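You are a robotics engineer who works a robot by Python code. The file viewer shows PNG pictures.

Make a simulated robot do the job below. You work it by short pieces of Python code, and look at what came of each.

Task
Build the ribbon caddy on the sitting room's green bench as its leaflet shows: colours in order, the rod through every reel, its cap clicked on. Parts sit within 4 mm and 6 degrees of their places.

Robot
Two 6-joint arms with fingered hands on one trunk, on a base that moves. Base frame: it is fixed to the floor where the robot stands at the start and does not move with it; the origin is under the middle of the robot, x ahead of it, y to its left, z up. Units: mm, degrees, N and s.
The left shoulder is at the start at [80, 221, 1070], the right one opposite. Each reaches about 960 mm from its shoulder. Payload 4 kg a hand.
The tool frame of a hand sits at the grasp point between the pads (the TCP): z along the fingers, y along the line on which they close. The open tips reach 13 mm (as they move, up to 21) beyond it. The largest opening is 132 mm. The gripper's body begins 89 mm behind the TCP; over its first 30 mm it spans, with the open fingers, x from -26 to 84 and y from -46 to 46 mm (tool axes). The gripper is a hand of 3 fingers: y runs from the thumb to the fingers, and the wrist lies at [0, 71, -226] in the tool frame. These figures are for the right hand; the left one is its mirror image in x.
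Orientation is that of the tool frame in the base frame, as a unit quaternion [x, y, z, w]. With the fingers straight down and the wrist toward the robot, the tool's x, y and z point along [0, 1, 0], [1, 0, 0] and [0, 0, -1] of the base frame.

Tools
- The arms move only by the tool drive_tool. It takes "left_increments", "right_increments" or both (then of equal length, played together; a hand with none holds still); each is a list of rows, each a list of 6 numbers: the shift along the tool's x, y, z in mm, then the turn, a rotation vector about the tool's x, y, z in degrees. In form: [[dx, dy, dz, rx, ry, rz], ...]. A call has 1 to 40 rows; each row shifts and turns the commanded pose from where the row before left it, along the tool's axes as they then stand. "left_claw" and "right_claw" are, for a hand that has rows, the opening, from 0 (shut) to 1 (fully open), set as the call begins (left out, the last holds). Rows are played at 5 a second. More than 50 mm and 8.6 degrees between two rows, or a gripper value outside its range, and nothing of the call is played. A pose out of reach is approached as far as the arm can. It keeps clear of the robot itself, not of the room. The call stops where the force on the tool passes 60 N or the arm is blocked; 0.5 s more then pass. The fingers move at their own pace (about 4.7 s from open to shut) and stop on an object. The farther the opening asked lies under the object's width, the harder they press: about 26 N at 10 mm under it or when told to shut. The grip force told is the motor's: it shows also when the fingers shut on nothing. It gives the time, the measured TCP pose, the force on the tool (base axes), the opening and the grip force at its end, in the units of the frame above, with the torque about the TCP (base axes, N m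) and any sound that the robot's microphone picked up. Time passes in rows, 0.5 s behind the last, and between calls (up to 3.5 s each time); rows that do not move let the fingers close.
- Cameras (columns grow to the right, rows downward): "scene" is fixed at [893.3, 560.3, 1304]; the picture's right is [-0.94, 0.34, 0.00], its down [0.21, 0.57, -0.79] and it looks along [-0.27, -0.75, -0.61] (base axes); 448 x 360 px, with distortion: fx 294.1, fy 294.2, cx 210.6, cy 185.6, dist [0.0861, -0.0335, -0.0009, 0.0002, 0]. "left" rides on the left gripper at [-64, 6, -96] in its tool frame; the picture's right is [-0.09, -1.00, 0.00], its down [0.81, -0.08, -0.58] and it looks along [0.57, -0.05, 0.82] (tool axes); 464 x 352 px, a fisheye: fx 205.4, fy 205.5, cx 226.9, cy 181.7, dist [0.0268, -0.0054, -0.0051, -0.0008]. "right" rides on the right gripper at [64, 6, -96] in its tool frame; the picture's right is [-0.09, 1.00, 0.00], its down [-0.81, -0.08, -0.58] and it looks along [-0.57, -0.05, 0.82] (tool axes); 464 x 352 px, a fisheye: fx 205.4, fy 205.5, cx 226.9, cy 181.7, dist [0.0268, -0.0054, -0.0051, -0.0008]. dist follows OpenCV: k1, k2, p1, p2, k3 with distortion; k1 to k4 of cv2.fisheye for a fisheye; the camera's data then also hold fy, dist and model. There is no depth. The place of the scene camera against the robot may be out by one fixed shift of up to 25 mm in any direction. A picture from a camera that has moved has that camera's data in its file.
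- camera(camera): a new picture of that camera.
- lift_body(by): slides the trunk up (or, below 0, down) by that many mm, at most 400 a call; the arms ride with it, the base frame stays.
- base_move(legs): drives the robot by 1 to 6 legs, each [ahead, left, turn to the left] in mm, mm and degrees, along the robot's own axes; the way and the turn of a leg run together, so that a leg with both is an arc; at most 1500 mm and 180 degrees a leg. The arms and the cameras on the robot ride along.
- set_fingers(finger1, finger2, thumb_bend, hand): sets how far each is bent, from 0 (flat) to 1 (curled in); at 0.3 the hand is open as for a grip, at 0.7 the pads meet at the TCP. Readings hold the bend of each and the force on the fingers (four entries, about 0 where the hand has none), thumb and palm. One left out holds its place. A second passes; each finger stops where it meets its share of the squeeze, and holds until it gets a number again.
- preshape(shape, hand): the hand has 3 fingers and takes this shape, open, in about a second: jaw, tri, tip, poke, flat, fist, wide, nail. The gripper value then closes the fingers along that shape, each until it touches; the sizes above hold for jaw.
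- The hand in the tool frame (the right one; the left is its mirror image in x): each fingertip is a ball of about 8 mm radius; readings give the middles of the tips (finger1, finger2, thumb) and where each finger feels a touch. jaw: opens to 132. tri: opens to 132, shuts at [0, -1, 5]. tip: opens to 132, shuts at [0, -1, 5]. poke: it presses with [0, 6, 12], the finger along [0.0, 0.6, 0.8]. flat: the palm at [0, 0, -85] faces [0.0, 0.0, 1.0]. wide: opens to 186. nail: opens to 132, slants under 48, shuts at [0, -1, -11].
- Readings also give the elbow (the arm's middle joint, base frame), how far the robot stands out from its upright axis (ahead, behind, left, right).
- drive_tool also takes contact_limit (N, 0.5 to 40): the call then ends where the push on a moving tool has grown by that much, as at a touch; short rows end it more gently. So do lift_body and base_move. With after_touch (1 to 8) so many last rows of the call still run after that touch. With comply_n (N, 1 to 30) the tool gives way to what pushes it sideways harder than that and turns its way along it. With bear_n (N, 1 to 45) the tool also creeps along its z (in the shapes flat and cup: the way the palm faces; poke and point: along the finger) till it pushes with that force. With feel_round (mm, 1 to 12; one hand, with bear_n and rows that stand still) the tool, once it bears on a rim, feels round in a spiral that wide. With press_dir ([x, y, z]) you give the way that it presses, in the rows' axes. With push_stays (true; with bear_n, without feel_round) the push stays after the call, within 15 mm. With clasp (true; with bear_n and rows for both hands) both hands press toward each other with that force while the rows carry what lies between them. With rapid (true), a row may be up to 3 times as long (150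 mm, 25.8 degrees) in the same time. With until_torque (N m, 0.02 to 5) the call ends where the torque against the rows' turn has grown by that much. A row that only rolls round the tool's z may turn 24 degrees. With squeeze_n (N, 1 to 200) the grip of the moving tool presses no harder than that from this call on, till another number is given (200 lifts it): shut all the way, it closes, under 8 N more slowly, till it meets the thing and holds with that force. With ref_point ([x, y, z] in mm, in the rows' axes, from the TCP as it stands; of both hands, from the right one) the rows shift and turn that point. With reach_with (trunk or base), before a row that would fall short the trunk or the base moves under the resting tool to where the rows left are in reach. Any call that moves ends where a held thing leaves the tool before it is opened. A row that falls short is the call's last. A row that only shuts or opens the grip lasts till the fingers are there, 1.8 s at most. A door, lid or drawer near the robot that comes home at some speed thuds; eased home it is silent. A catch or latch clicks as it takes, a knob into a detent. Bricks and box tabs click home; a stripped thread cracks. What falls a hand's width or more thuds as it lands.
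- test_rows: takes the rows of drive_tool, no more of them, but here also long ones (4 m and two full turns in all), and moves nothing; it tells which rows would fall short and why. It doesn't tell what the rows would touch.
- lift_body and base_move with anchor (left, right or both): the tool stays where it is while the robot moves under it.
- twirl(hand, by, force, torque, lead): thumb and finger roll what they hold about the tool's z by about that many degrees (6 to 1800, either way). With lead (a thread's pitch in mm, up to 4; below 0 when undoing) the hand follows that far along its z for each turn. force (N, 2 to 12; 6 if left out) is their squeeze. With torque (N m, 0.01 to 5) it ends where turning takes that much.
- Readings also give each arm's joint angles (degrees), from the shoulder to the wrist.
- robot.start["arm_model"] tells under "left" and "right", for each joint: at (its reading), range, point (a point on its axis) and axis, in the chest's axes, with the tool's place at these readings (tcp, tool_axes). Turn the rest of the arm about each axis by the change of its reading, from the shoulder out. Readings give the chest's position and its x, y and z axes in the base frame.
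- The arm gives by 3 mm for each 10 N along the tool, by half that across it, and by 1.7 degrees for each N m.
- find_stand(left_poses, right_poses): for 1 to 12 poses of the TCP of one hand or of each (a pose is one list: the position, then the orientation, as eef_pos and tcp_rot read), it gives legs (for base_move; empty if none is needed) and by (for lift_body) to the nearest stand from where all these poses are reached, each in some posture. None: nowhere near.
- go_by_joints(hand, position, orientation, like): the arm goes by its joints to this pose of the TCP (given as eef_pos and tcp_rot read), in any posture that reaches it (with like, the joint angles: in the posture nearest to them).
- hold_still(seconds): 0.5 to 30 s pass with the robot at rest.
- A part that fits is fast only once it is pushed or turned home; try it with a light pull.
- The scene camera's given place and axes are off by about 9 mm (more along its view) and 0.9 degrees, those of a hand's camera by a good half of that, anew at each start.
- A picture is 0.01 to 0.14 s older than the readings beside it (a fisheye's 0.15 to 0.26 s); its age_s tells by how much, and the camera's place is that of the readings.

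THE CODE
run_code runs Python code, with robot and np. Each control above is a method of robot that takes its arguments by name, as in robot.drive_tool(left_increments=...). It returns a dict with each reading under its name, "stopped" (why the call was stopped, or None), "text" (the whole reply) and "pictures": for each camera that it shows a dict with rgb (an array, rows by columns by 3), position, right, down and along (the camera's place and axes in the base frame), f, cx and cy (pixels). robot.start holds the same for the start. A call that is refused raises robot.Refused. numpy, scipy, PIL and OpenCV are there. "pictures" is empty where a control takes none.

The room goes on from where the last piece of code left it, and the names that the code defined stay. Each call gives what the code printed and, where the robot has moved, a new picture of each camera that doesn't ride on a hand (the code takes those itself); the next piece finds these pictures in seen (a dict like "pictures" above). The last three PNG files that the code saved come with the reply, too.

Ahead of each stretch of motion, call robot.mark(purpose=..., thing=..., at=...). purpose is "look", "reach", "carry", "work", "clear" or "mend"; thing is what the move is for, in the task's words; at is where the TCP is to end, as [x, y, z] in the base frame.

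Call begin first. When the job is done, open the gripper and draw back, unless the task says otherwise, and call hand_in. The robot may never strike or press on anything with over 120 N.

Request:
begin()

```text
The code runs in /workdir/runs/start0.
clock: 0.0
left_eef_pos: [727.0, 220.2, 510.9]
left_tcp_rot: [0.685, 0.685, 0.175, 0.174]
left_wrist_force: [0.2, 0.0, -0.6]
left_ft_torque: [0.01, -0.01, 0.01]
left_grip_width: 132.0
left_grasp_force: 0.1
left_shape: jaw
left_bend: [0.3, 0.3, 0.3]
left_finger forces: [0.1, 0.1, 0.0, 0.1, 0.0, 0.0]
left_fingertips: [[-11.0, 74.5, 5.5], [12.5, 73.9, 5.0], [-0.6, -74.4, 3.2]]
left_joint angles: [0.0, 37.7, 0.0, 50.0, 0.0, -98.9, 0.0]
left_elbow: [342.0, 219.1, 797.3]
right_eef_pos: [267.7, -208.1, 1109.1]
right_tcp_rot: [0.707, 0.707, -0.001, 0.0]
right_wrist_force: [-0.6, -0.3, -0.4]
right_ft_torque: [-0.01, 0.0, 0.0]
right_grip_width: 132.1
right_grasp_force: 0.0
right_shape: jaw
right_bend: [0.3, 0.3, 0.3]
right_finger forces: [0.0, 0.1, 0.1, 0.0, 0.1, 0.0]
right_fingertips: [[12.0, 73.7, 4.7], [-12.4, 73.9, 4.6], [0.1, -74.1, 3.8]]
right_joint angles: [-2.6, 75.3, 0.0, 130.9, -1.8, 113.9, 1.3]
right_elbow: [449.5, -204.6, 1011.8]
trunk travel left (down, up): [-323.0, 517.0]
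robot x, y, heading: [-0.2, 1.5, -0.2]
stands out: [807.0, 290.0, 293.0, 296.0]
chest position: [3.0, 0.3, 1070.3]
chest axes: [[1.0, 0.0, -0.0033], [0.0, 1.0, -0.0001], [0.0033, 0.0001, 1.0]]
at 0 s; pictures: scene
```

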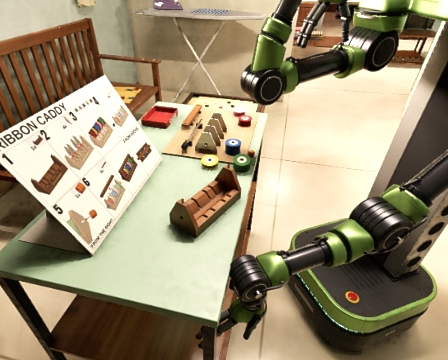

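```python
import cv2, json
from PIL import Image
print({k:v for k,v in robot.start.items() if k not in('pictures','text')})
def save(p,name,sc=2,crop=None):
    im=p['rgb']
    if crop: im=im[crop[1]:crop[3],crop[0]:crop[2]]
    Image.fromarray(cv2.resize(np.asarray(im,dtype=np.uint8),None,fx=sc,fy=sc,interpolation=cv2.INTER_CUBIC)).save(name)
P0={}
for c in ['scene','left','right']:
    r=robot.camera(camera=c)
    p=r['pictures'][c];P0[c]=p
    print({k:v for k,v in p.items() if k!='rgb'})
    save(p,c+'.png',3)
```

```text
{'stopped': None, 'clock': 0.0, 'left_eef_pos': [727.0, 220.2, 510.9], 'left_tcp_rot': [0.685, 0.685, 0.175, 0.174], 'left_wrist_force': [0.2, 0.0, -0.6], 'left_ft_torque': [0.01, -0.01, 0.01], 'left_grip_width': 132.0, 'left_grasp_force': 0.1, 'left_shape': 'jaw', 'left_bend': [0.3, 0.3, 0.3], 'left_finger forces': [0.1, 0.1, 0.0, 0.1, 0.0, 0.0], 'left_fingertips': [[-11.0, 74.5, 5.5], [12.5, 73.9, 5.0], [-0.6, -74.4, 3.2]], 'left_joint angles': [0.0, 37.7, 0.0, 50.0, 0.0, -98.9, 0.0], 'left_elbow': [342.0, 219.1, 797.3], 'right_eef_pos': [267.7, -208.1, 1109.1], 'right_tcp_rot': [0.707, 0.707, -0.001, 0.0], 'right_wrist_force': [-0.6, -0.3, -0.4], 'right_ft_torque': [-0.01, 0.0, 0.0], 'right_grip_width': 132.1, 'right_grasp_force': 0.0, 'right_shape': 'jaw', 'right_bend': [0.3, 0.3, 0.3], 'right_finger forces': [0.0, 0.1, 0.1, 0.0, 0.1, 0.0], 'right_fingertips': [[12.0, 73.7, 4.7], [-12.4, 73.9, 4.6], [0.1, -74.1, 3.8]], 'right_joint angles': [-2.6, 75.3, 0.0, 130.9, -1.8, 113.9, 1.3], 'right_elbow': [449.5, -204.6, 1011.8], 'trunk travel left (down, up)': [-323.0, 517.0], 'robot x, y, heading': [-0.2, 1.5, -0.2], 'stands out': [807.0, 290.0, 293.0, 296.0], 'chest position': [3.0, 0.3, 1070.3], 'chest axes': [[1.0, 0.0, -0.0033], [0.0, 1.0, -0.0001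], [0.0033, 0.0001, 1.0]], 'arm_model': {'left': {'at': [0.0, 37.69, 0.0, 49.97, 0.0, -98.87, 0.01], 'range': [[-107.0, 107.0], [-66.0, 124.0], [0.0, 0.0], [2.0, 147.0], [-164.0, 164.0], [-115.0, 115.0], [-172.0, 172.0]], 'point': [[76.1, 220.8, 104.0], [76.4, 220.8, 0.4], [145.5, 220.8, -88.4], [336.6, 220.8, -272.3], [444.5, 220.8, -314.3], [676.9, 220.8, -323.1], [663.6, 220.8, -391.8]], 'axis': [[-0.0033, -0.0001, 1.0], [0.0, -1.0, -0.0001], [0.0, 0.0, 0.0], [0.0, -1.0, -0.0001], [-0.9993, 0.0, 0.0376], [0.0, -1.0, 0.0], [0.1913, 0.0, 0.9815]], 'slides': [False, False, False, False, False, False, False], 'tcp': [724.4, 220.8, -554.7], 'tool_axes': [[-0.0003, 1.0, 0.0001], [0.8748, 0.0002, 0.4844], [0.4844, 0.0002, -0.8748]]}, 'right': {'at': [-2.62, 75.35, 0.0, 130.93, -1.84, 113.89, 1.26], 'range': [[-107.0, 107.0], [-66.0, 124.0], [0.0, 0.0], [2.0, 147.0], [-164.0, 164.0], [-115.0, 115.0], [-172.0, 172.0]], 'point': [[76.1, -220.9, 104.0], [76.4, -220.9, 0.4], [185.2, -215.9, -27.7], [448.6, -203.9, -56.5], [433.8, -204.6, 58.4], [330.3, -209.3, 266.5], [285.6, -209.3, 212.7]], 'axis': [[0.0033, 0.0001, -1.0], [0.0456, -0.999, 0.0001], [0.0, 0.0, 0.0], [0.0456, -0.999, 0.0001], [-0.4453, -0.0202, 0.8952], [0.017, -0.9998, -0.0142], [-0.6382, 0.0001, -0.7699]], 'slides': [False, False, False, False, False, False, False], 'tcp': [260.9, -209.2, 40.5], 'tool_axes': [[0.0, 1.0, 0.0001], [1.0, 0.0, 0.006], [0.006, 0.0001, -1.0]]}}}
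{'position': array([ 893.3,  560.3, 1304. ]), 'right': array([-0.9416,  0.3368,  0.    ]), 'down': array([ 0.2054,  0.5742, -0.7925]), 'along': array([-0.2669, -0.7462, -0.6098]), 'f': 294.1, 'cx': 210.6, 'cy': 185.6, 'fy': 294.2, 'dist': array([ 0.0861, -0.0335, -0.0009,  0.0002,  0.    ]), 'model': 'radial', 'age_s': 0.062}
{'position': array([688.2, 157.1, 597.8]), 'right': array([-0.8739, -0.0939, -0.477 ]), 'down': array([-0.3428,  0.8147,  0.4678]), 'along': array([ 0.3447,  0.5723, -0.744 ]), 'f': 205.4, 'cx': 226.9, 'cy': 181.7, 'fy': 205.5, 'dist': array([ 0.0268, -0.0054, -0.0051, -0.0008]), 'model': 'fisheye', 'age_s': 0.222}
{'position': array([ 273.7, -146.4, 1204.8]), 'right': array([ 9.958e-01, -9.190e-02,  3.000e-04]), 'down': array([-0.0754, -0.8153,  0.5741]), 'along': array([-0.0525, -0.5718, -0.8188]), 'f': 205.4, 'cx': 226.9, 'cy': 181.7, 'fy': 205.5, 'dist': array([ 0.0268, -0.0054, -0.0051, -0.0008]), 'model': 'fisheye', 'age_s': 0.166}
at 0 s; pictures: scene.png, left.png, right.png
```

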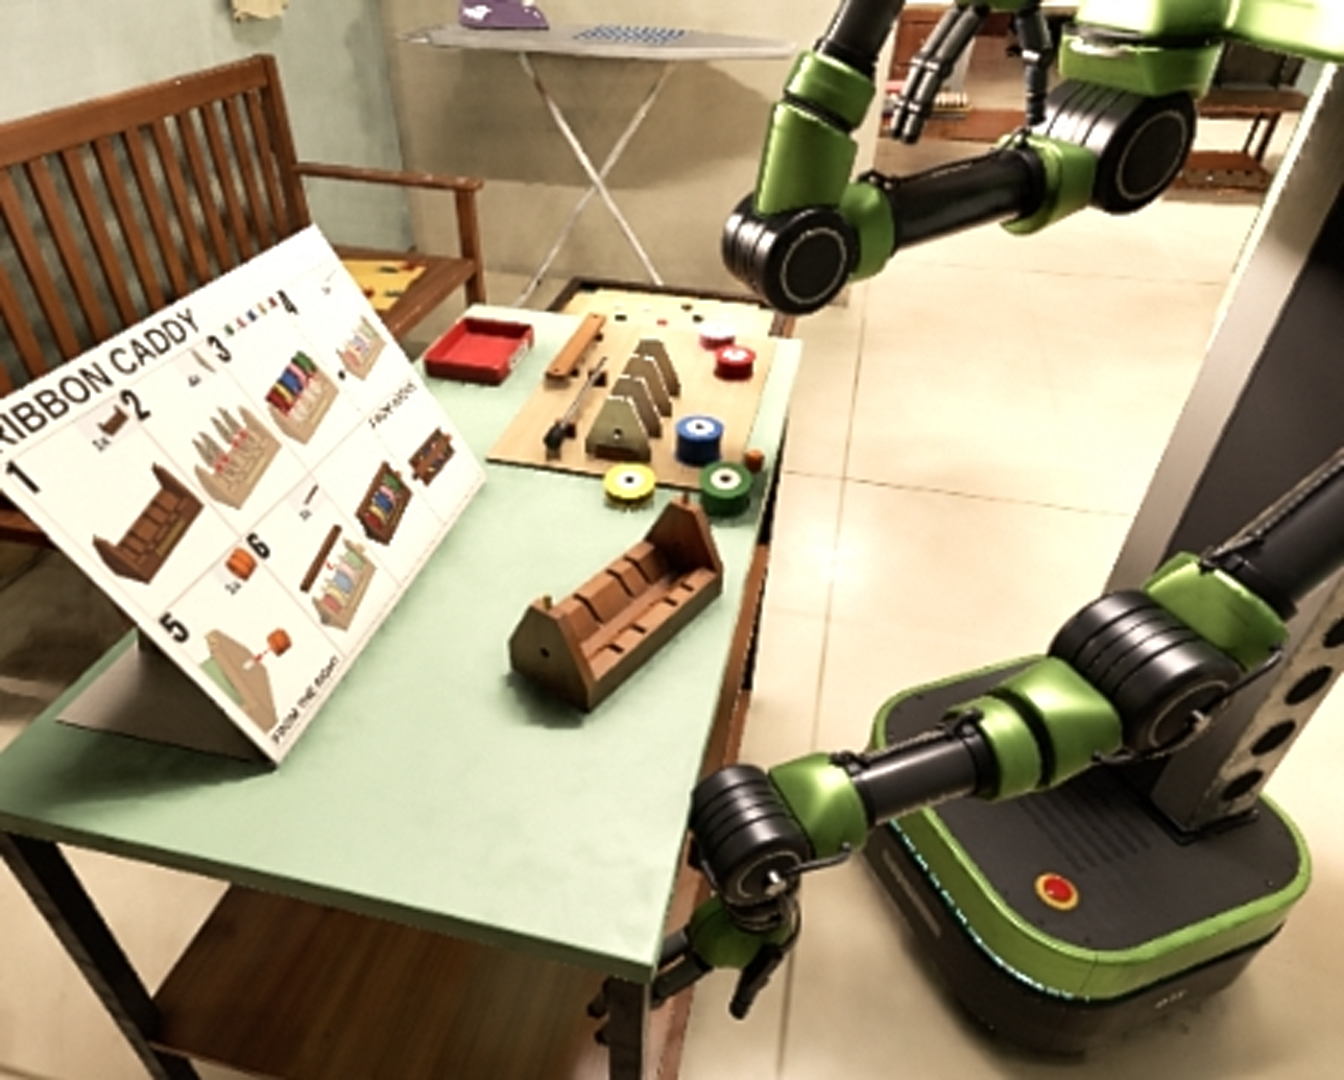

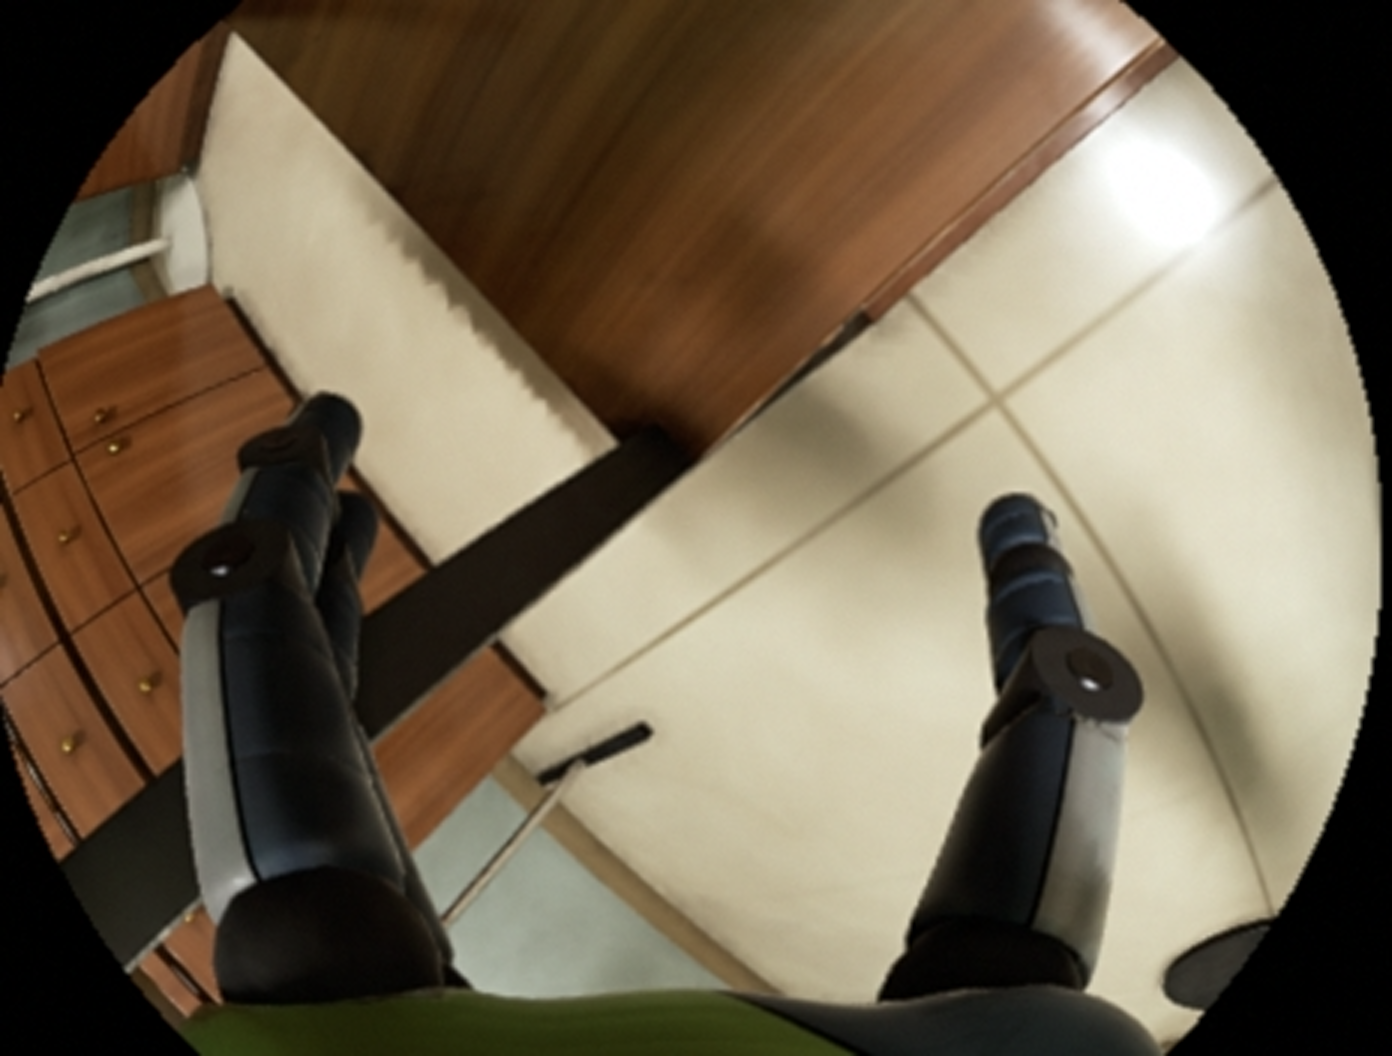

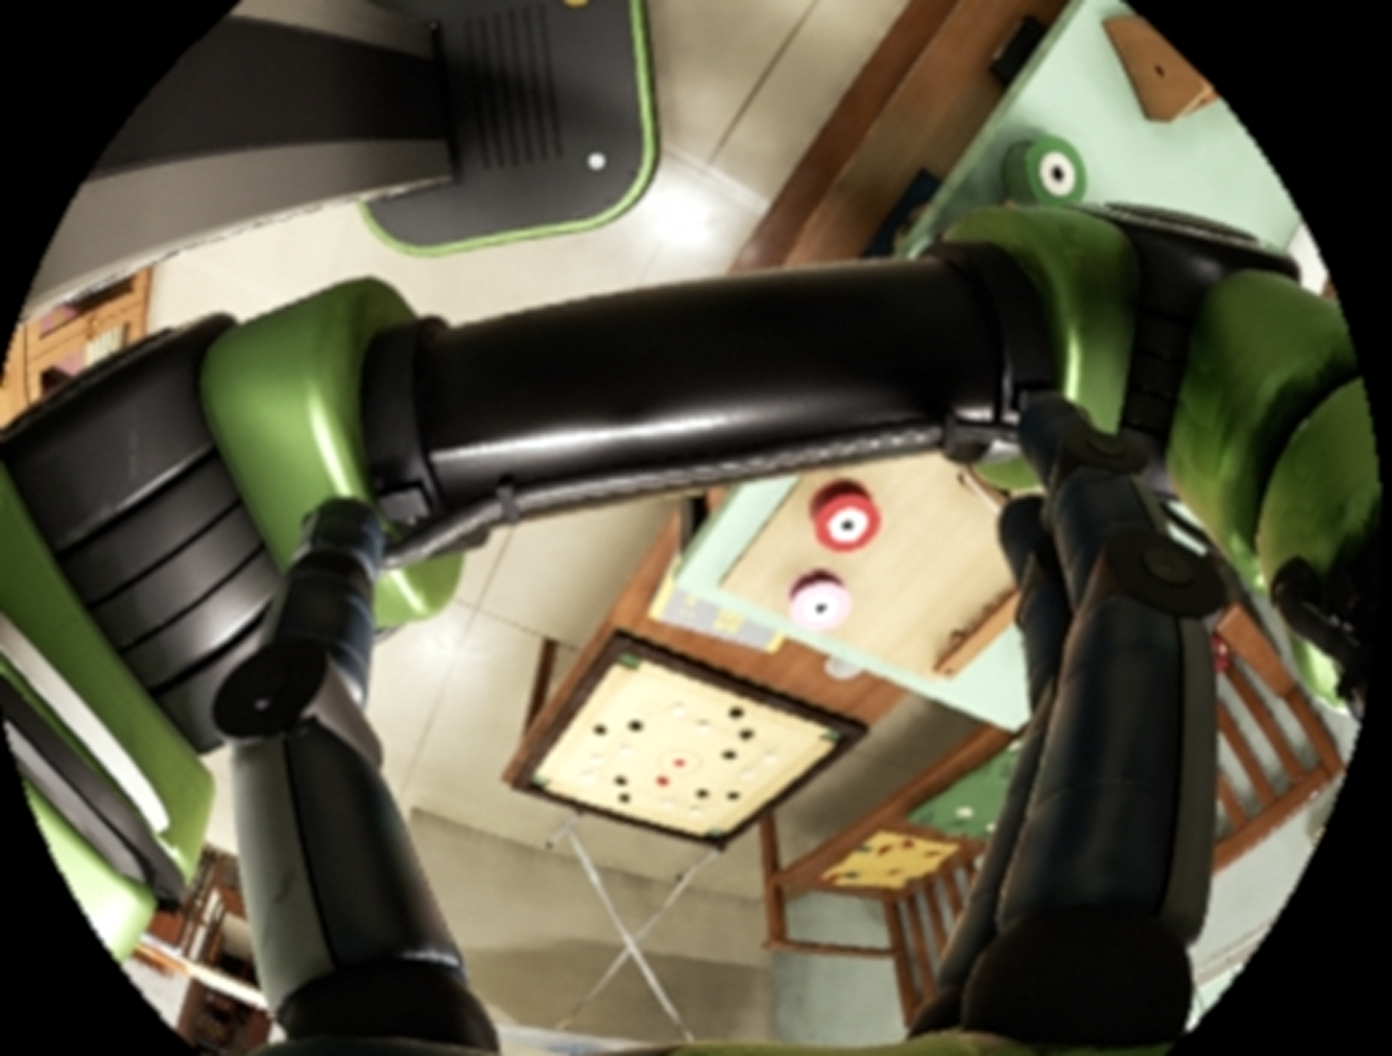

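```python
def grab(c,n=6):
    ps=[robot.camera(camera=c)['pictures'][c] for i in range(n)]
    p=dict(ps[-1]); p['rgb']=np.mean([q['rgb'].astype(float) for q in ps],0).round().astype(np.uint8)
    return p
S0=grab('scene',12)
r=robot.camera(camera='scene');print(r['text'])
src=np.float32([[-55,440],[316,224],[487,481],[276,766]])/3
src=np.float32([[-50,430],[316,224],[487,481],[276,766]])/3
dst=np.float32([[0,0],[1500,0],[1500,900],[0,900]])
H=cv2.getPerspectiveTransform(src,dst)
Image.fromarray(cv2.warpPerspective(S0['rgb'],H,(1500,900),flags=cv2.INTER_CUBIC)).save('leaf.png')
save(S0,'parts.png',9,(135,90,280,245))
```

```text
taken
at 0 s; pictures: leaf.png, parts.png
```

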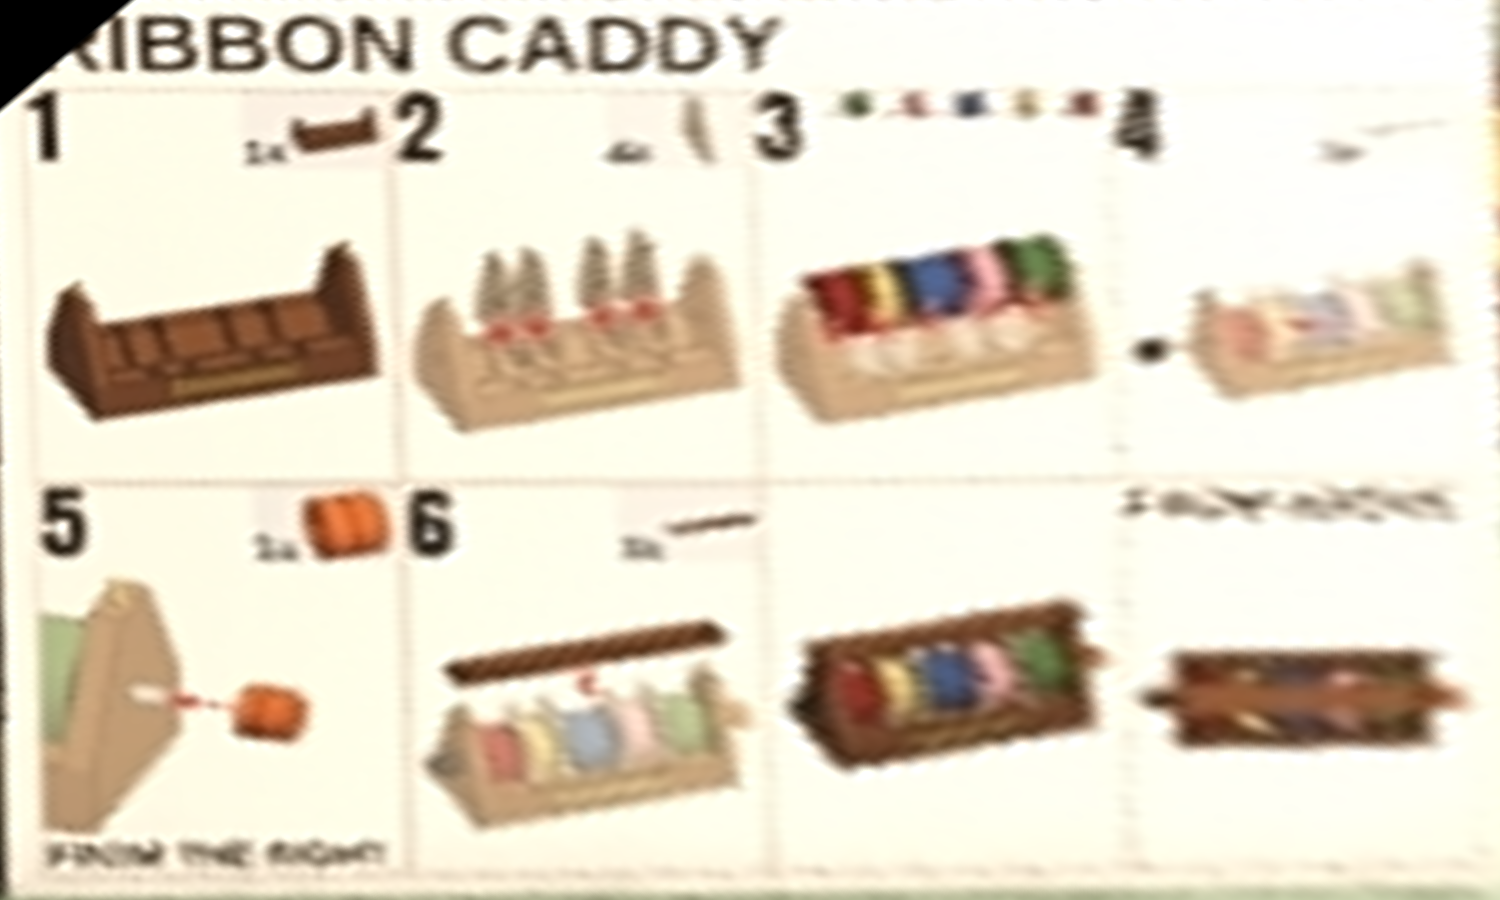

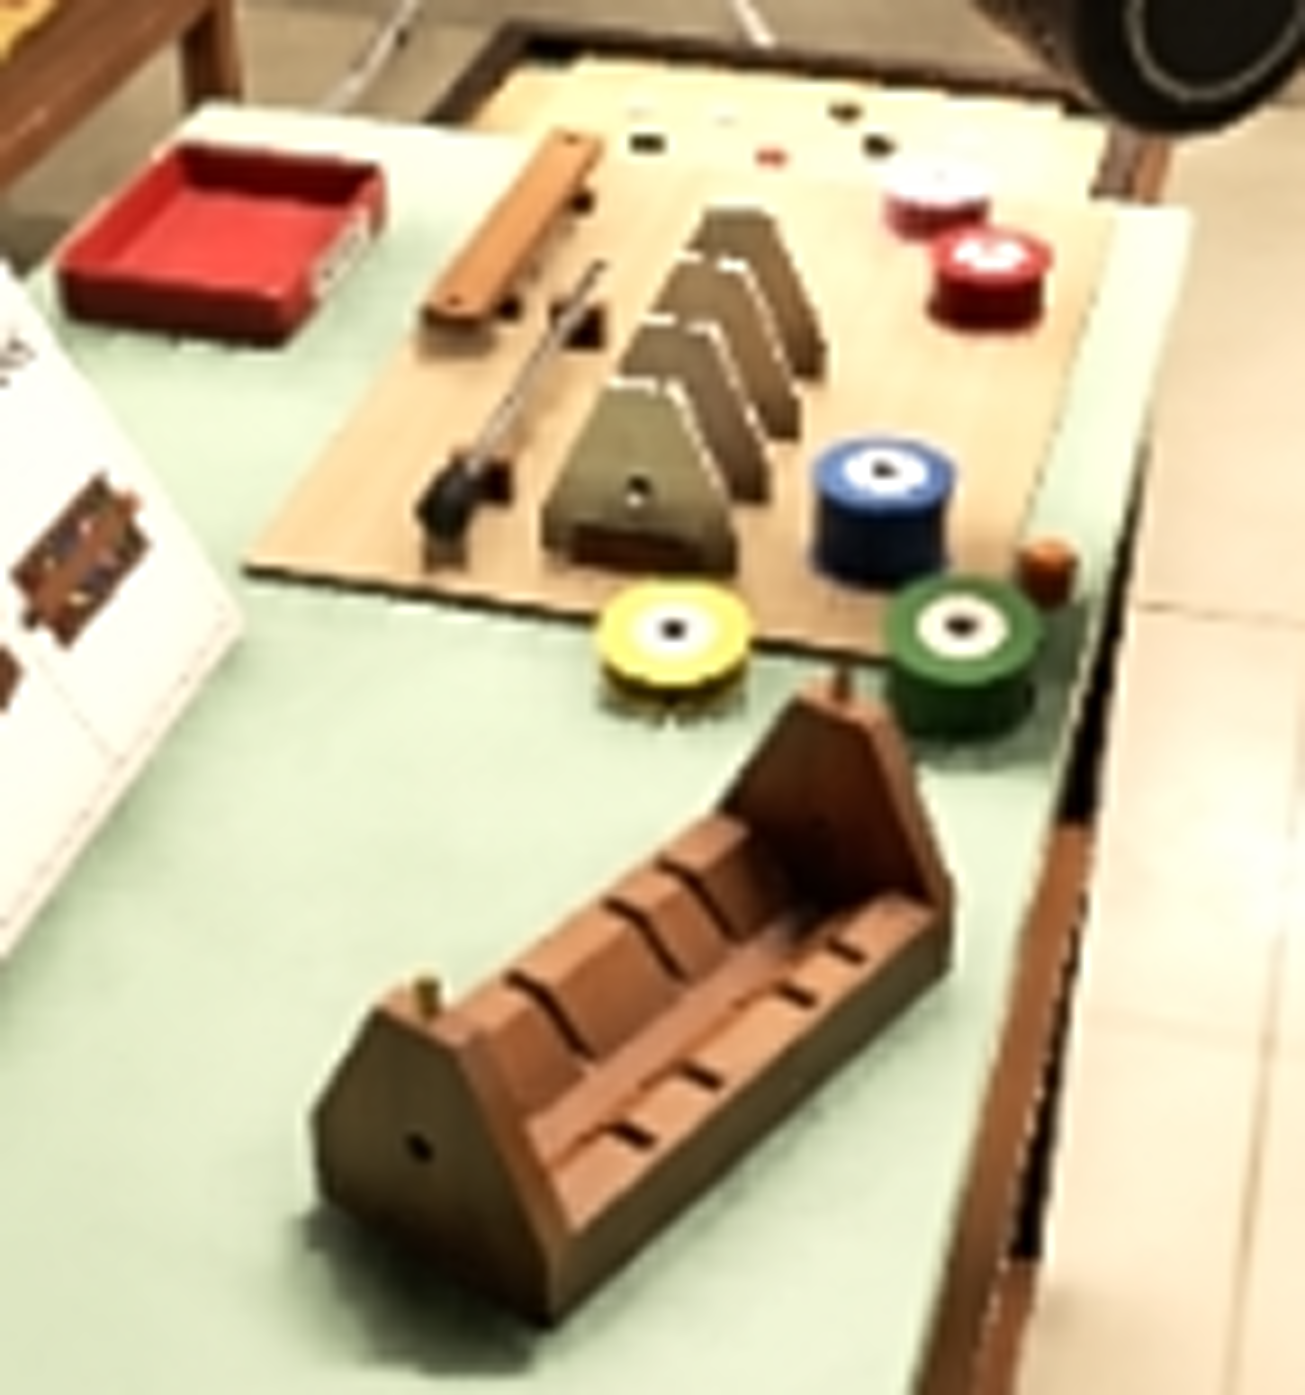

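```python
from scipy.spatial.transform import Rotation as Rot, Slerp
from scipy.optimize import least_squares
np.set_printoptions(precision=2,suppress=True,linewidth=150)
A=lambda *x: np.array(x if len(x)>1 else x[0],float)
def unit(v): v=A(v); return v/np.linalg.norm(v)
def camR(p):
    M=np.c_[p['right'],p['down'],p['along']]; u,s,vt=np.linalg.svd(M); return u@vt
def Kof(p): return np.array([[p['f'],0,p['cx']],[0,p['fy'],p['cy']],[0,0,1.]])
def rays(p,uv):
    uv=A(uv).reshape(-1,1,2)
    if p['model']=='fisheye':
        x=(uv[:,0,0]-p['cx'])/p['f'];y=(uv[:,0,1]-p['cy'])/p['fy'];td=np.hypot(x,y)+1e-12;t=td.copy();k=p['dist']
        for i in range(20): t=td/(1+k[0]*t**2+k[1]*t**4+k[2]*t**6+k[3]*t**8)
        d=np.c_[np.sin(t)*x/td,np.sin(t)*y/td,np.cos(t)]
    else:
        n=cv2.undistortPoints(uv,Kof(p),A(p['dist']))[:,0];d=np.c_[n,np.ones(len(n))];d/=np.linalg.norm(d,axis=1)[:,None]
    return d@camR(p).T
def proj(p,X):
    X=A(X).reshape(-1,3);c=(X-p['position'])@camR(p);k=p['dist']
    if p['model']=='fisheye':
        r=np.hypot(c[:,0],c[:,1])+1e-12;t=np.arctan2(r,c[:,2]);td=t*(1+k[0]*t**2+k[1]*t**4+k[2]*t**6+k[3]*t**8)
        td=np.where(t>1.45,50,td)
        x=c[:,0]/r*td;y=c[:,1]/r*td
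    else:
        a=c[:,0]/c[:,2];b=c[:,1]/c[:,2];r2=a*a+b*b;f=1+k[0]*r2+k[1]*r2**2+k[4]*r2**3
        x=a*f+2*k[2]*a*b+k[3]*(r2+2*a*a);y=b*f+k[2]*(r2+2*b*b)+2*k[3]*a*b
    return np.c_[x*p['f']+p['cx'],y*p['fy']+p['cy']]
def onz(p,uv,z):
    d=rays(p,uv);t=(z-p['position'][2])/d[:,2];return (p['position']+d*t[:,None]).squeeze()
def tri(obs):
    M=np.zeros((3,3));b=np.zeros(3);L=[]
    for p,uv in obs:
        d=rays(p,uv)[0];Q=np.eye(3)-np.outer(d,d);M+=Q;b+=Q@p['position'];L.append((Q,p['position']))
    X=np.linalg.solve(M,b);return X,[round(float(np.linalg.norm(Q@(X-o))),1) for Q,o in L]
def px(u,v,sc,o=(0,0)): return ((u+.5)/sc-.5+o[0],(v+.5)/sc-.5+o[1])
R0=P0['right']
s=lambda u,v:px(u,v,9,(135,90))
for n,a,b in [('green',s(961,626),px(1057,173,3)),('red',s(990,250),px(846,524,3)),('pink',s(938,178),px(820,608,3)),('tablecorner',s(1192,212),px(676,583,3)),('tc2',s(205,103),px(1012,730,3)),('barend',s(575,133),px(944,668,3))]:
    print(n,tri([(S0,a),(R0,b)]))
```

```text
green (array([ 533.08, -147.74,  800.35]), [4.2, 4.2])
red (array([ 388.  , -431.33,  793.42]), [7.6, 7.6])
pink (array([ 371.01, -527.1 ,  785.78]), [7.1, 7.1])
tablecorner (array([ 240.94, -507.41,  757.61]), [8.0, 8.0])
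tc2 (array([ 667.46, -819.23,  749.26]), [8.3, 8.3])
barend (array([ 516.44, -636.23,  782.66]), [9.8, 9.8])
at 0 s; pictures: none, as the robot has not moved
```

```python
def ortho(p,o,ex,ey,xr,yr,res=1.0,grid=None,name=None,gain=1):
    # image right=ex, image up=ey
    xs=np.arange(xr[0],xr[1],res);ys=np.arange(yr[1],yr[0],-res)
    gx,gy=np.meshgrid(xs,ys);X=A(o)+gx[...,None]*A(ex)+gy[...,None]*A(ey)
    uv=proj(p,X.reshape(-1,3)).reshape(gx.shape+(2,)).astype(np.float32)
    im=cv2.remap(np.asarray(p['rgb'],np.uint8),uv[...,0],uv[...,1],cv2.INTER_CUBIC)
    if gain!=1: im=(255*(im/255.)**(1/gain)).astype(np.uint8)
    if grid:
        ov=im.copy()
        for g in np.arange(np.ceil(xr[0]/grid)*grid,xr[1],grid):
            c=int(round((g-xr[0])/res));cv2.line(ov,(c,0),(c,im.shape[0]),(0,255,255),1)
        for g in np.arange(np.ceil(yr[0]/grid)*grid,yr[1],grid):
            c=int(round((yr[1]-g)/res));cv2.line(ov,(0,c),(im.shape[1],c),(0,255,255),1)
        im=cv2.addWeighted(ov,.35,im,.65,0)
        for g in np.arange(np.ceil(xr[0]/grid)*grid,xr[1],grid):
            c=int(round((g-xr[0])/res));cv2.putText(im,'%d'%g,(c+2,12),0,.4,(255,0,255),1)
        for g in np.arange(np.ceil(yr[0]/grid)*grid,yr[1],grid):
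            c=int(round((yr[1]-g)/res));cv2.putText(im,'%d'%g,(2,c-2),0,.4,(255,0,255),1)
    if name: Image.fromarray(im).save(name)
    return im
ortho(S0,[0,0,760],[0,-1,0],[1,0,0],(-400,900),(150,1300),1.0,100,'top.png')
for n,uv in [('near corner',px(655,970,3)),('far corner',s(1192,212)),('tc2',s(205,103)),('left',px(0,815,3)),('cad1',s(550,1328)),('cad2',s(950,975)),('leaf1',px(276,766,3)),('leaf2',px(487,481,3))]:
    print(n,onz(S0,uv,760))
print(proj(S0,robot.start['left_eef_pos'])*3)
for h in ['left','right']:
    R=Rot.from_quat(robot.start[h+'_tcp_rot']);print(h,proj(S0,R.apply(robot.start[h+'_fingertips'])+robot.start[h+'_eef_pos'])*3+1)
```

```text
near corner [784.01 295.74 760.  ]
far corner [ 244.96 -514.49  760.  ]
tc2 [ 671.75 -813.23  760.  ]
left [1182.19   26.35  760.  ]
cad1 [760.01  78.31 760.  ]
cad2 [594.84 -22.27 760.  ]
leaf1 [999.88  48.56 760.  ]
leaf2 [ 763.01 -295.76  760.  ]
[[ 680.22 1015.9 ]]
left [[ 602.11 1014.25]
 [ 611.91 1042.14]
 [ 744.35 1012.92]]
right [[ 920.28  134.9 ]
 [ 905.18  129.03]
 [1046.48  115.35]]
at 0 s; pictures: top.png
```

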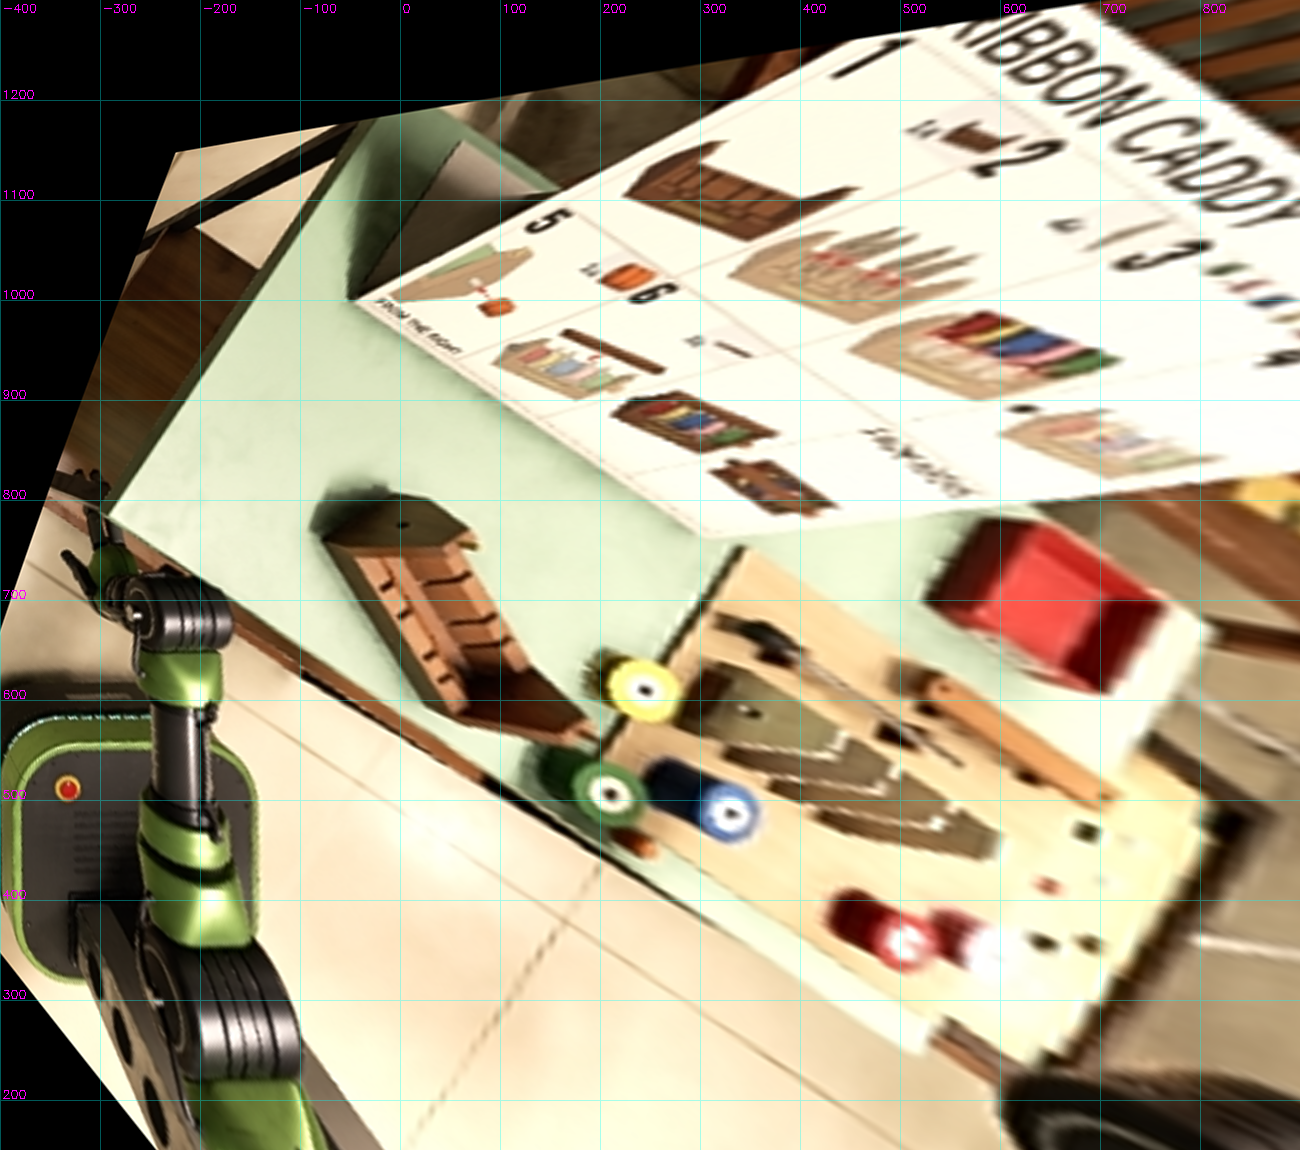

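```python
AM=robot.start['arm_model']
last=dict(robot.start)
JI=[0,1,3,4,5,6]
def orth(M): u,s_,vt=np.linalg.svd(M); return u@vt
def rotm(a,t):
    a=a/np.linalg.norm(a);K=np.array([[0,-a[2],a[1]],[a[2],0,-a[0]],[-a[1],a[0],0]]);return np.eye(3)+np.sin(t)*K+(1-np.cos(t))*K@K
def fk(h,q,chest=None):
    m=AM[h];R=np.eye(3);t=np.zeros(3);pts=[]
    for i in JI:
        p=A(m['point'][i]);pts.append(R@p+t);Ri=rotm(A(m['axis'][i]),np.radians(q[i]-m['at'][i]))
        t=t+R@(p-Ri@p);R=R@Ri
    P=R@A(m['tcp'])+t;Rt=R@orth(A(m['tool_axes']).T)
    if chest is None: chest=(A(last['chest position']),orth(A(last['chest axes']).T))
    c,C=chest
    return c+C@P,C@Rt,c+A(pts)@C.T
def chestat(x,y,hd,z): 
    C=Rot.from_euler('z',hd,degrees=True).as_matrix();return (A(x,y,z)+C@A(3,0,0),C)
def ik(h,P,R,q0,chest=None):
    rg=A(AM[h]['range'])[JI]
    def f(x):
        q=np.zeros(7);q[JI]=x;p,r,_=fk(h,q,chest);return np.r_[p-P,300*Rot.from_matrix(r@R.T).as_rotvec()]
    x0=np.clip(A(q0)[JI],rg[:,0]+.1,rg[:,1]-.1)
    s_=least_squares(f,x0,bounds=(rg[:,0],rg[:,1]),max_nfev=60);q=np.zeros(7);q[JI]=s_.x
    return q,np.linalg.norm(s_.fun)
def iks(h,P,R,chest=None):
    out=[]
    for a,b,c in [(0,-80,0),(40,-70,120),(-40,-70,-120),(40,-70,-120),(-40,-70,120),(140,70,0),(-140,70,0)]:
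        q,e=ik(h,P,R,[0,30,0,70,a,b,c],chest)
        if e<1 and not any(np.abs(q-o).max()<3 for o in out): out.append(q)
    return out
def pose(h,r=None):
    r=r or last;return A(r[h+'_eef_pos']),Rot.from_quat(r[h+'_tcp_rot']).as_matrix()
def Rdown(yaw,tilt_y=0,tilt_x=0):
    # tool y points along heading yaw; then turn about tool y, then tool x
    y=A(np.cos(np.radians(yaw)),np.sin(np.radians(yaw)),0);z=A(0,0,-1);x=np.cross(y,z)
    return np.c_[x,y,z]@Rot.from_euler('y',tilt_y,degrees=True).as_matrix()@Rot.from_euler('x',tilt_x,degrees=True).as_matrix()
for h in['left','right']: print(fk(h,last[h+'_joint angles']),pose(h))
BO=A(784,296,0);BU=A(-.554,-.832,0);BV=A(.832,-.554,0)
B=lambda u,v,z=0:BO+u*BU+v*BV+A(0,0,z)
st=B(480,-430);print(st)
for zc in [1350,1450]:
  ch=chestat(st[0],st[1],-33.6,zc);print('---',zc)
  for n,P,R in [('div pick',B(610,160,825),Rdown(56.4)),('div pick4',B(790,160,825),Rdown(56.4)),('div place',B(297,93,835),Rdown(31.3)),('div pick',B(610,160,825),Rdown(-123.6)),('div place',B(297,93,835),Rdown(-148.7)),
              ('reel place+',B(297,93,805),Rdown(-58.7,45)),('reel place-',B(297,93,805),Rdown(-58.7,-45)),('reel place r+',B(297,93,805),Rdown(121.3,45)),('reel place r-',B(297,93,805),Rdown(121.3,-45))]:
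    for h in['left','right']:
        print(n,h,[q.round() for q in iks(h,P,R,ch)])
```

```text
(array([725.69, 221.03, 513.48]), array([[-0.  ,  0.88,  0.48],
       [ 1.  ,  0.  ,  0.  ],
       [-0.  ,  0.48, -0.88]]), array([[  79.44,  221.11, 1174.03],
       [  79.4 ,  221.1 , 1070.43],
       [ 338.75,  221.07,  796.91],
       [ 446.54,  221.07,  754.63],
       [ 678.91,  221.07,  745.23],
       [ 665.4 ,  221.06,  676.57]])) (array([727. , 220.2, 510.9]), array([[-0.  ,  0.88,  0.48],
       [ 1.  , -0.  ,  0.  ],
       [ 0.  ,  0.48, -0.88]]))
(array([ 264.16, -209.13, 1109.88]), array([[ 0.,  1.,  0.],
       [ 1., -0., -0.],
       [-0.,  0., -1.]]), array([[  79.44, -220.59, 1174.07],
       [  79.4 , -220.6 , 1070.47],
       [ 451.37, -203.74, 1012.02],
       [ 437.11, -204.41, 1126.98],
       [ 334.58, -209.04, 1335.57],
       [ 289.64, -209.08, 1281.97]])) (array([ 267.7, -208.1, 1109.1]), array([[-0.,  1., -0.],
       [ 1., -0., -0.],
       [-0., -0., -1.]]))
[160.32 134.86   0.  ]
--- 1350
div pick left [array([-29.,  33.,   0.,  62.,  36., -76., 116.]), array([ -29.,   33.,    0.,   62., -144.,   76.,  -64.])]
div pick right [array([ -18.,   25.,    0.,   76.,  -40., -109.,  -83.]), array([-18.,  25.,   0.,  76., 140., 109.,  97.])]
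div pick4 left []
div pick4 right [array([   2.,   21.,    0.,   82.,  -40.,  -98., -100.]), array([  2.,  21.,   0.,  82., 140.,  98.,  80.])]
div place left []
div place right []
div pick left []
div pick right [array([ -2.,  21.,   0.,  82.,  40., -98., 100.]), array([  -2.,   21.,    0.,   82., -140.,   98.,  -80.])]
div place left [array([ -14.,    8.,    0.,  101.,  -39.,  -98., -111.]), array([-14.,   8.,   0., 101., 141.,  98.,  69.])]
div place right [array([-39.,  25.,   0.,  77.,  18., -66., 153.]), array([ -39.,   25.,    0.,   77., -162.,   66.,  -27.])]
reel place+ left []
reel place+ right [array([-28.,  18.,   0.,  71.,  57., -87.,  34.]), array([ -28.,   18.,    0.,   71., -123.,   87., -146.])]
reel place- left []
reel place- right []
reel place r+ left [array([  17.,   13.,    0.,   78., -123.,   84.,  -27.]), array([ 17.,  13.,   0.,  78.,  57., -84., 153.])]
reel place r+ right []
reel place r- left [array([-26.,  -5.,   0., 100., 137.,  54.,  -3.])]
reel place r- right [array([-43.,   7.,   0.,  87., -34., -45., -81.]), array([-43.,   7.,   0.,  87., 146.,  45.,  99.])]
--- 1450
div pick left [array([-29.,  39.,   0.,  35.,  41., -59., 102.]), array([ -29.,   39.,    0.,   35., -139.,   59.,  -78.])]
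div pick right [array([-18.,  26.,   0.,  56., -38., -95., -72.]), array([-18.,  26.,   0.,  56., 142.,  96., 108.])]
div pick4 left []
div pick4 right [array([  2.,  21.,   0.,  64., -40., -85., -89.]), array([  2.,  21.,   0.,  64., 140.,  85.,  91.])]
div place left [array([   3.,   15.,    0.,   75.,   37., -108.,   68.]), array([   3.,   15.,    0.,   75., -143.,  108., -112.])]
div place right []
div pick left []
div pick right [array([ -2.,  21.,   0.,  64.,  40., -85.,  89.]), array([  -2.,   21.,    0.,   64., -140.,   85.,  -91.])]
div place left [array([ -14.,    7.,    0.,   86.,  -39.,  -85., -100.]), array([-14.,   7.,   0.,  86., 141.,  85.,  80.])]
div place right [array([-39.,  26.,   0.,  59.,  21., -50., 146.]), array([ -39.,   26.,    0.,   59., -159.,   50.,  -34.])]
reel place+ left [array([ -26.,   23.,    0.,   46.,  -36., -115.,   16.])]
reel place+ right [array([-28.,  25.,   0.,  43.,  60., -76.,  16.]), array([ -28.,   25.,    0.,   43., -120.,   76., -164.])]
reel place- left []
reel place- right []
reel place r+ left [array([  17.,   18.,    0.,   54., -120.,   74.,  -44.]), array([ 17.,  18.,   0.,  54.,  60., -74., 136.])]
reel place r+ right []
reel place r- left [array([ -26.,   -3.,    0.,   80.,  -54.,  -43., -166.]), array([-26.,  -3.,   0.,  80., 126.,  43.,  14.])]
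reel place r- right [array([-43.,  10.,   0.,  65., -49., -31., -62.]), array([-43.,  10.,   0.,  65., 131.,  31., 118.])]
at 0 s; pictures: none, as the robot has not moved
```

```python
from scipy.interpolate import CubicSpline
def upd(r):
    for k,v in r.items():
        if k not in('pictures',): last[k]=v
    return r
def rep(r,h):
    P,R=pose(h,r)
    print(h,'stop:',r['stopped'],'t',r.get('clock'),'P',P,'F',r[h+'_wrist_force'],'w',r[h+'_grip_width'],'gf',r[h+'_grasp_force'],'ff',r[h+'_finger forces'],'q',r[h+'_joint angles'])
    ex={k:v for k,v in r.items() if k not in robot.start}
    if ex: print('   ',ex)
def path(P0,R0,wps,step=40,astep=7.5,blend=0):
    # wps: list of (P,R or None); corners rounded by blend mm
    Ps=[A(P0)];Rs=[R0]
    for P,R in wps: Ps.append(A(P));Rs.append(Rs[-1] if R is None else R)
    T=[0]
    for i in range(1,len(Ps)):
        a=np.degrees(Rot.from_matrix(Rs[i]@Rs[i-1].T).magnitude())
        T.append(T[-1]+max(np.linalg.norm(Ps[i]-Ps[i-1])/step,a/astep,1e-3))
    T=A(T);Ps=A(Ps);sl=Slerp(T,Rot.from_matrix(A(Rs)));n=max(1,int(np.ceil(T[-1]-1e-6)))
    lin=lambda t:A([np.interp(t,T,Ps[:,k]) for k in range(3)])
    out=[]
    for t in np.linspace(0,T[-1],n+1)[1:]:
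        p=lin(t)
        if blend:
            for i in range(1,len(T)-1):
                b=min(blend/step,(T[i]-T[i-1])/2,(T[i+1]-T[i])/2)
                if abs(t-T[i])<b:
                    u=(t-T[i]+b)/(2*b);p=(1-u)**2*lin(T[i]-b)+2*u*(1-u)*Ps[i]+u*u*lin(T[i]+b)
        out.append((p,sl(min(t,T[-1])).as_matrix()))
    return out
def torows(P,R,pts):
    rows=[]
    for p,r in pts:
        rows.append([float(x) for x in np.r_[R.T@(p-P),np.degrees(Rot.from_matrix(R.T@r).as_rotvec())]]);P,R=p,r
    return rows
def plan(h,wps,step=40,astep=7.5,blend=0):
    P,R=pose(h);return torows(P,R,path(P,R,wps,step,astep,blend))
def test(h,wps,**k):
    rows=plan(h,wps,**k);r=robot.test_rows(**{h+'_increments':rows});print(len(rows),'rows:',r['text'][:700]);return r
def jcheck(h,wps,chest=None,q=None,start=None,every=3,**k):
    P,R=start or pose(h);q=last[h+'_joint angles'] if q is None else q
    pts=path(P,R,wps,**k)
    for i,(p,r) in enumerate(pts):
        q,e=ik(h,p,r,q,chest)
        if i%every==0 or e>1 or i==len(pts)-1: print(i,p.round(),q.round(),round(e,1))
    return q
def move(h,wps,step=40,astep=7.5,blend=0,claw=None,wait=0,quiet=False,**kw):
    rows=plan(h,wps,step,astep,blend)+[[0]*6]*wait
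    for i in range(0,len(rows),40):
        a={h+'_increments':rows[i:i+40]}
        if claw is not None: a[h+'_claw']=float(claw)
        r=upd(robot.drive_tool(**a,**kw))
        if r['stopped']: break
    if not quiet or r['stopped']: rep(r,h)
    return r
def mark(p,t,at): robot.mark(purpose=p,thing=t,at=[float(x) for x in at])
uvof=lambda P:A((A(P)-BO)@BU,(A(P)-BO)@BV,P[2])
st=B(420,-420);ch=chestat(st[0],st[1],-33.6,1400)
print(st)
for yaw in [-123,-150,-170]:
    print(yaw,[q.round() for q in iks('left',B(90,20,960),Rdown(yaw),ch)])
# standby pose expressed for the present stand
Rz=Rot.from_euler('z',33.6,degrees=True).as_matrix()
Pl=Rz@(B(90,20,960)-st)-A(0,0,330);Rl=Rz@Rdown(-150)
P,R=pose('left');print(Pl)
wl=[(P+A(-130,30,0),None),(Pl,Rl)]
test('left',wl,blend=60);jcheck('left',wl,blend=60,every=2)
for p,r in path(P,R,wl,blend=60): print([uvof(p+r@A(t)).round() for t in [(-12,74,5),(0,-75,4),(-84,0,-96),(0,71,-226)]])
```

```text
[201.88 179.24   0.  ]
-123 [array([   6.,    3.,    0.,  121.,  -44., -112., -117.]), array([  6.,   3.,   0., 121., 136., 112.,  63.])]
-150 [array([   8.,   -2.,    0.,  126.,  -32.,  -98., -136.]), array([  8.,  -2.,   0., 126., 148.,  98.,  44.])]
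-170 [array([  11.,   -4.,    0.,  128.,  -20.,  -89., -154.]), array([ 11.,  -4.,   0., 128., 160.,  89.,  26.])]
[440.15 329.41 630.  ]
20 rows: left hand would fall short: row 6, 7, 8 (row 6: joint 5 at its end (1 is at the shoulder); short by 8.0 mm and 4.0 degrees; another posture of the arm reaches the last pose; with reach_with the robot looks for a place from which the rows are in reach)
left fingertips at the last pose, as now bent (base frame): [[396.0, 269.0, 625.0], [418.0, 259.0, 625.0], [473.0, 398.0, 626.0]]
0 [690. 229. 511.] [   1.   30.    0.   62.   -0. -104.   -1.] 0.0
2 [620. 245. 512.] [   3.   18.    0.   81.   -1. -111.   -3.] 0.0
4 [583. 257. 522.] [   4.   13.    0.   90.   -6. -115.  -16.] 1.2
5 [573. 262. 529.] [   5.   12.    0.   92.  -10. -115.  -25.] 7.1
6 [564. 267. 536.] [   5.   11.    0.   94.  -14. -115.  -34.] 10.8
7 [554. 272. 543.] [   5.   10.    0.   96.  -17. -115.  -42.] 12.2
8 [545. 277. 551.] [   5.   10.    0.   99.  -21. -115.  -51.] 11.6
9 [535. 281. 558.] [   6.    9.    0.  101.  -24. -115.  -60.] 9.0
10 [526. 286. 565.] [   6.    8.    0.  103.  -27. -115.  -68.] 4.7
12 [507. 296. 580.] [   6.    7.    0.  108.  -32. -113.  -84.] 0.0
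14 [488. 305. 594.] [   6.    5.    0.  113.  -35. -109. -100.] 0.0
16 [469. 315. 608.] [   6.    2.    0.  118.  -35. -104. -115.] 0.0
18 [450. 325. 623.] [   7.   -0.    0.  123.  -34. -100. -129.] 0.0
19 [440. 329. 630.] [   8.   -1.    0.  126.  -32.  -98. -136.] 0.0
[array([ 81.,  21., 542.]), array([144., -94., 472.]), array([204., -33., 595.]), array([134., -79., 743.])]
[array([ 94., -14., 542.]), array([ 157., -130.,  472.]), array([217., -69., 595.]), array([ 147., -115.,  743.])]
[array([106., -45., 543.]), array([ 168., -161.,  473.]), array([ 228., -100.,  596.]), array([ 159., -146.,  745.])]
[array([117., -66., 546.]), array([ 172., -187.,  477.]), array([ 237., -127.,  599.]), array([ 165., -167.,  749.])]
[array([129., -78., 550.]), array([ 168., -207.,  485.]), array([ 241., -151.,  604.]), array([ 168., -177.,  755.])]
[array([139., -87., 555.]), array([ 161., -221.,  494.]), array([ 243., -171.,  610.]), array([ 170., -183.,  763.])]
[array([149., -96., 560.]), array([ 154., -234.,  503.]), array([ 243., -191.,  616.]), array([ 171., -189.,  771.])]
[array([ 159., -107.,  565.]), array([ 147., -246.,  512.]), array([ 242., -210.,  623.]), array([ 174., -195.,  778.])]
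[array([ 169., -119.,  569.]), array([ 139., -257.,  522.]), array([ 240., -229.,  630.]), array([ 177., -201.,  786.])]
[array([ 179., -132.,  574.]), array([ 132., -267.,  531.]), array([ 237., -248.,  637.]), array([ 180., -207.,  793.])]
[array([ 188., -146.,  579.]), array([ 125., -276.,  541.]), array([ 233., -266.,  645.]), array([ 184., -214.,  800.])]
[array([ 197., -161.,  583.]), array([ 118., -283.,  551.]), array([ 229., -283.,  653.]), array([ 189., -221.,  806.])]
[array([ 205., -177.,  588.]), array([ 112., -290.,  561.]), array([ 223., -300.,  661.]), array([ 194., -229.,  813.])]
[array([ 213., -194.,  593.]), array([ 106., -295.,  570.]), array([ 217., -316.,  670.]), array([ 199., -236.,  819.])]
[array([ 220., -211.,  597.]), array([ 101., -300.,  580.]), array([ 210., -330.,  679.]), array([ 204., -245.,  826.])]
[array([ 225., -230.,  602.]), array([  96., -304.,  590.]), array([ 203., -344.,  688.]), array([ 210., -254.,  832.])]
[array([ 230., -249.,  608.]), array([  93., -307.,  599.]), array([ 196., -357.,  697.]), array([ 216., -263.,  838.])]
[array([ 234., -268.,  613.]), array([  90., -310.,  608.]), array([ 188., -368.,  707.]), array([ 221., -274.,  844.])]
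[array([ 236., -287.,  619.]), array([  89., -312.,  617.]), array([ 181., -379.,  716.]), array([ 227., -284.,  850.])]
[array([ 238., -307.,  625.]), array([  88., -314.,  626.]), array([ 173., -388.,  726.]), array([ 233., -296.,  856.])]
at 0 s; pictures: scene
```

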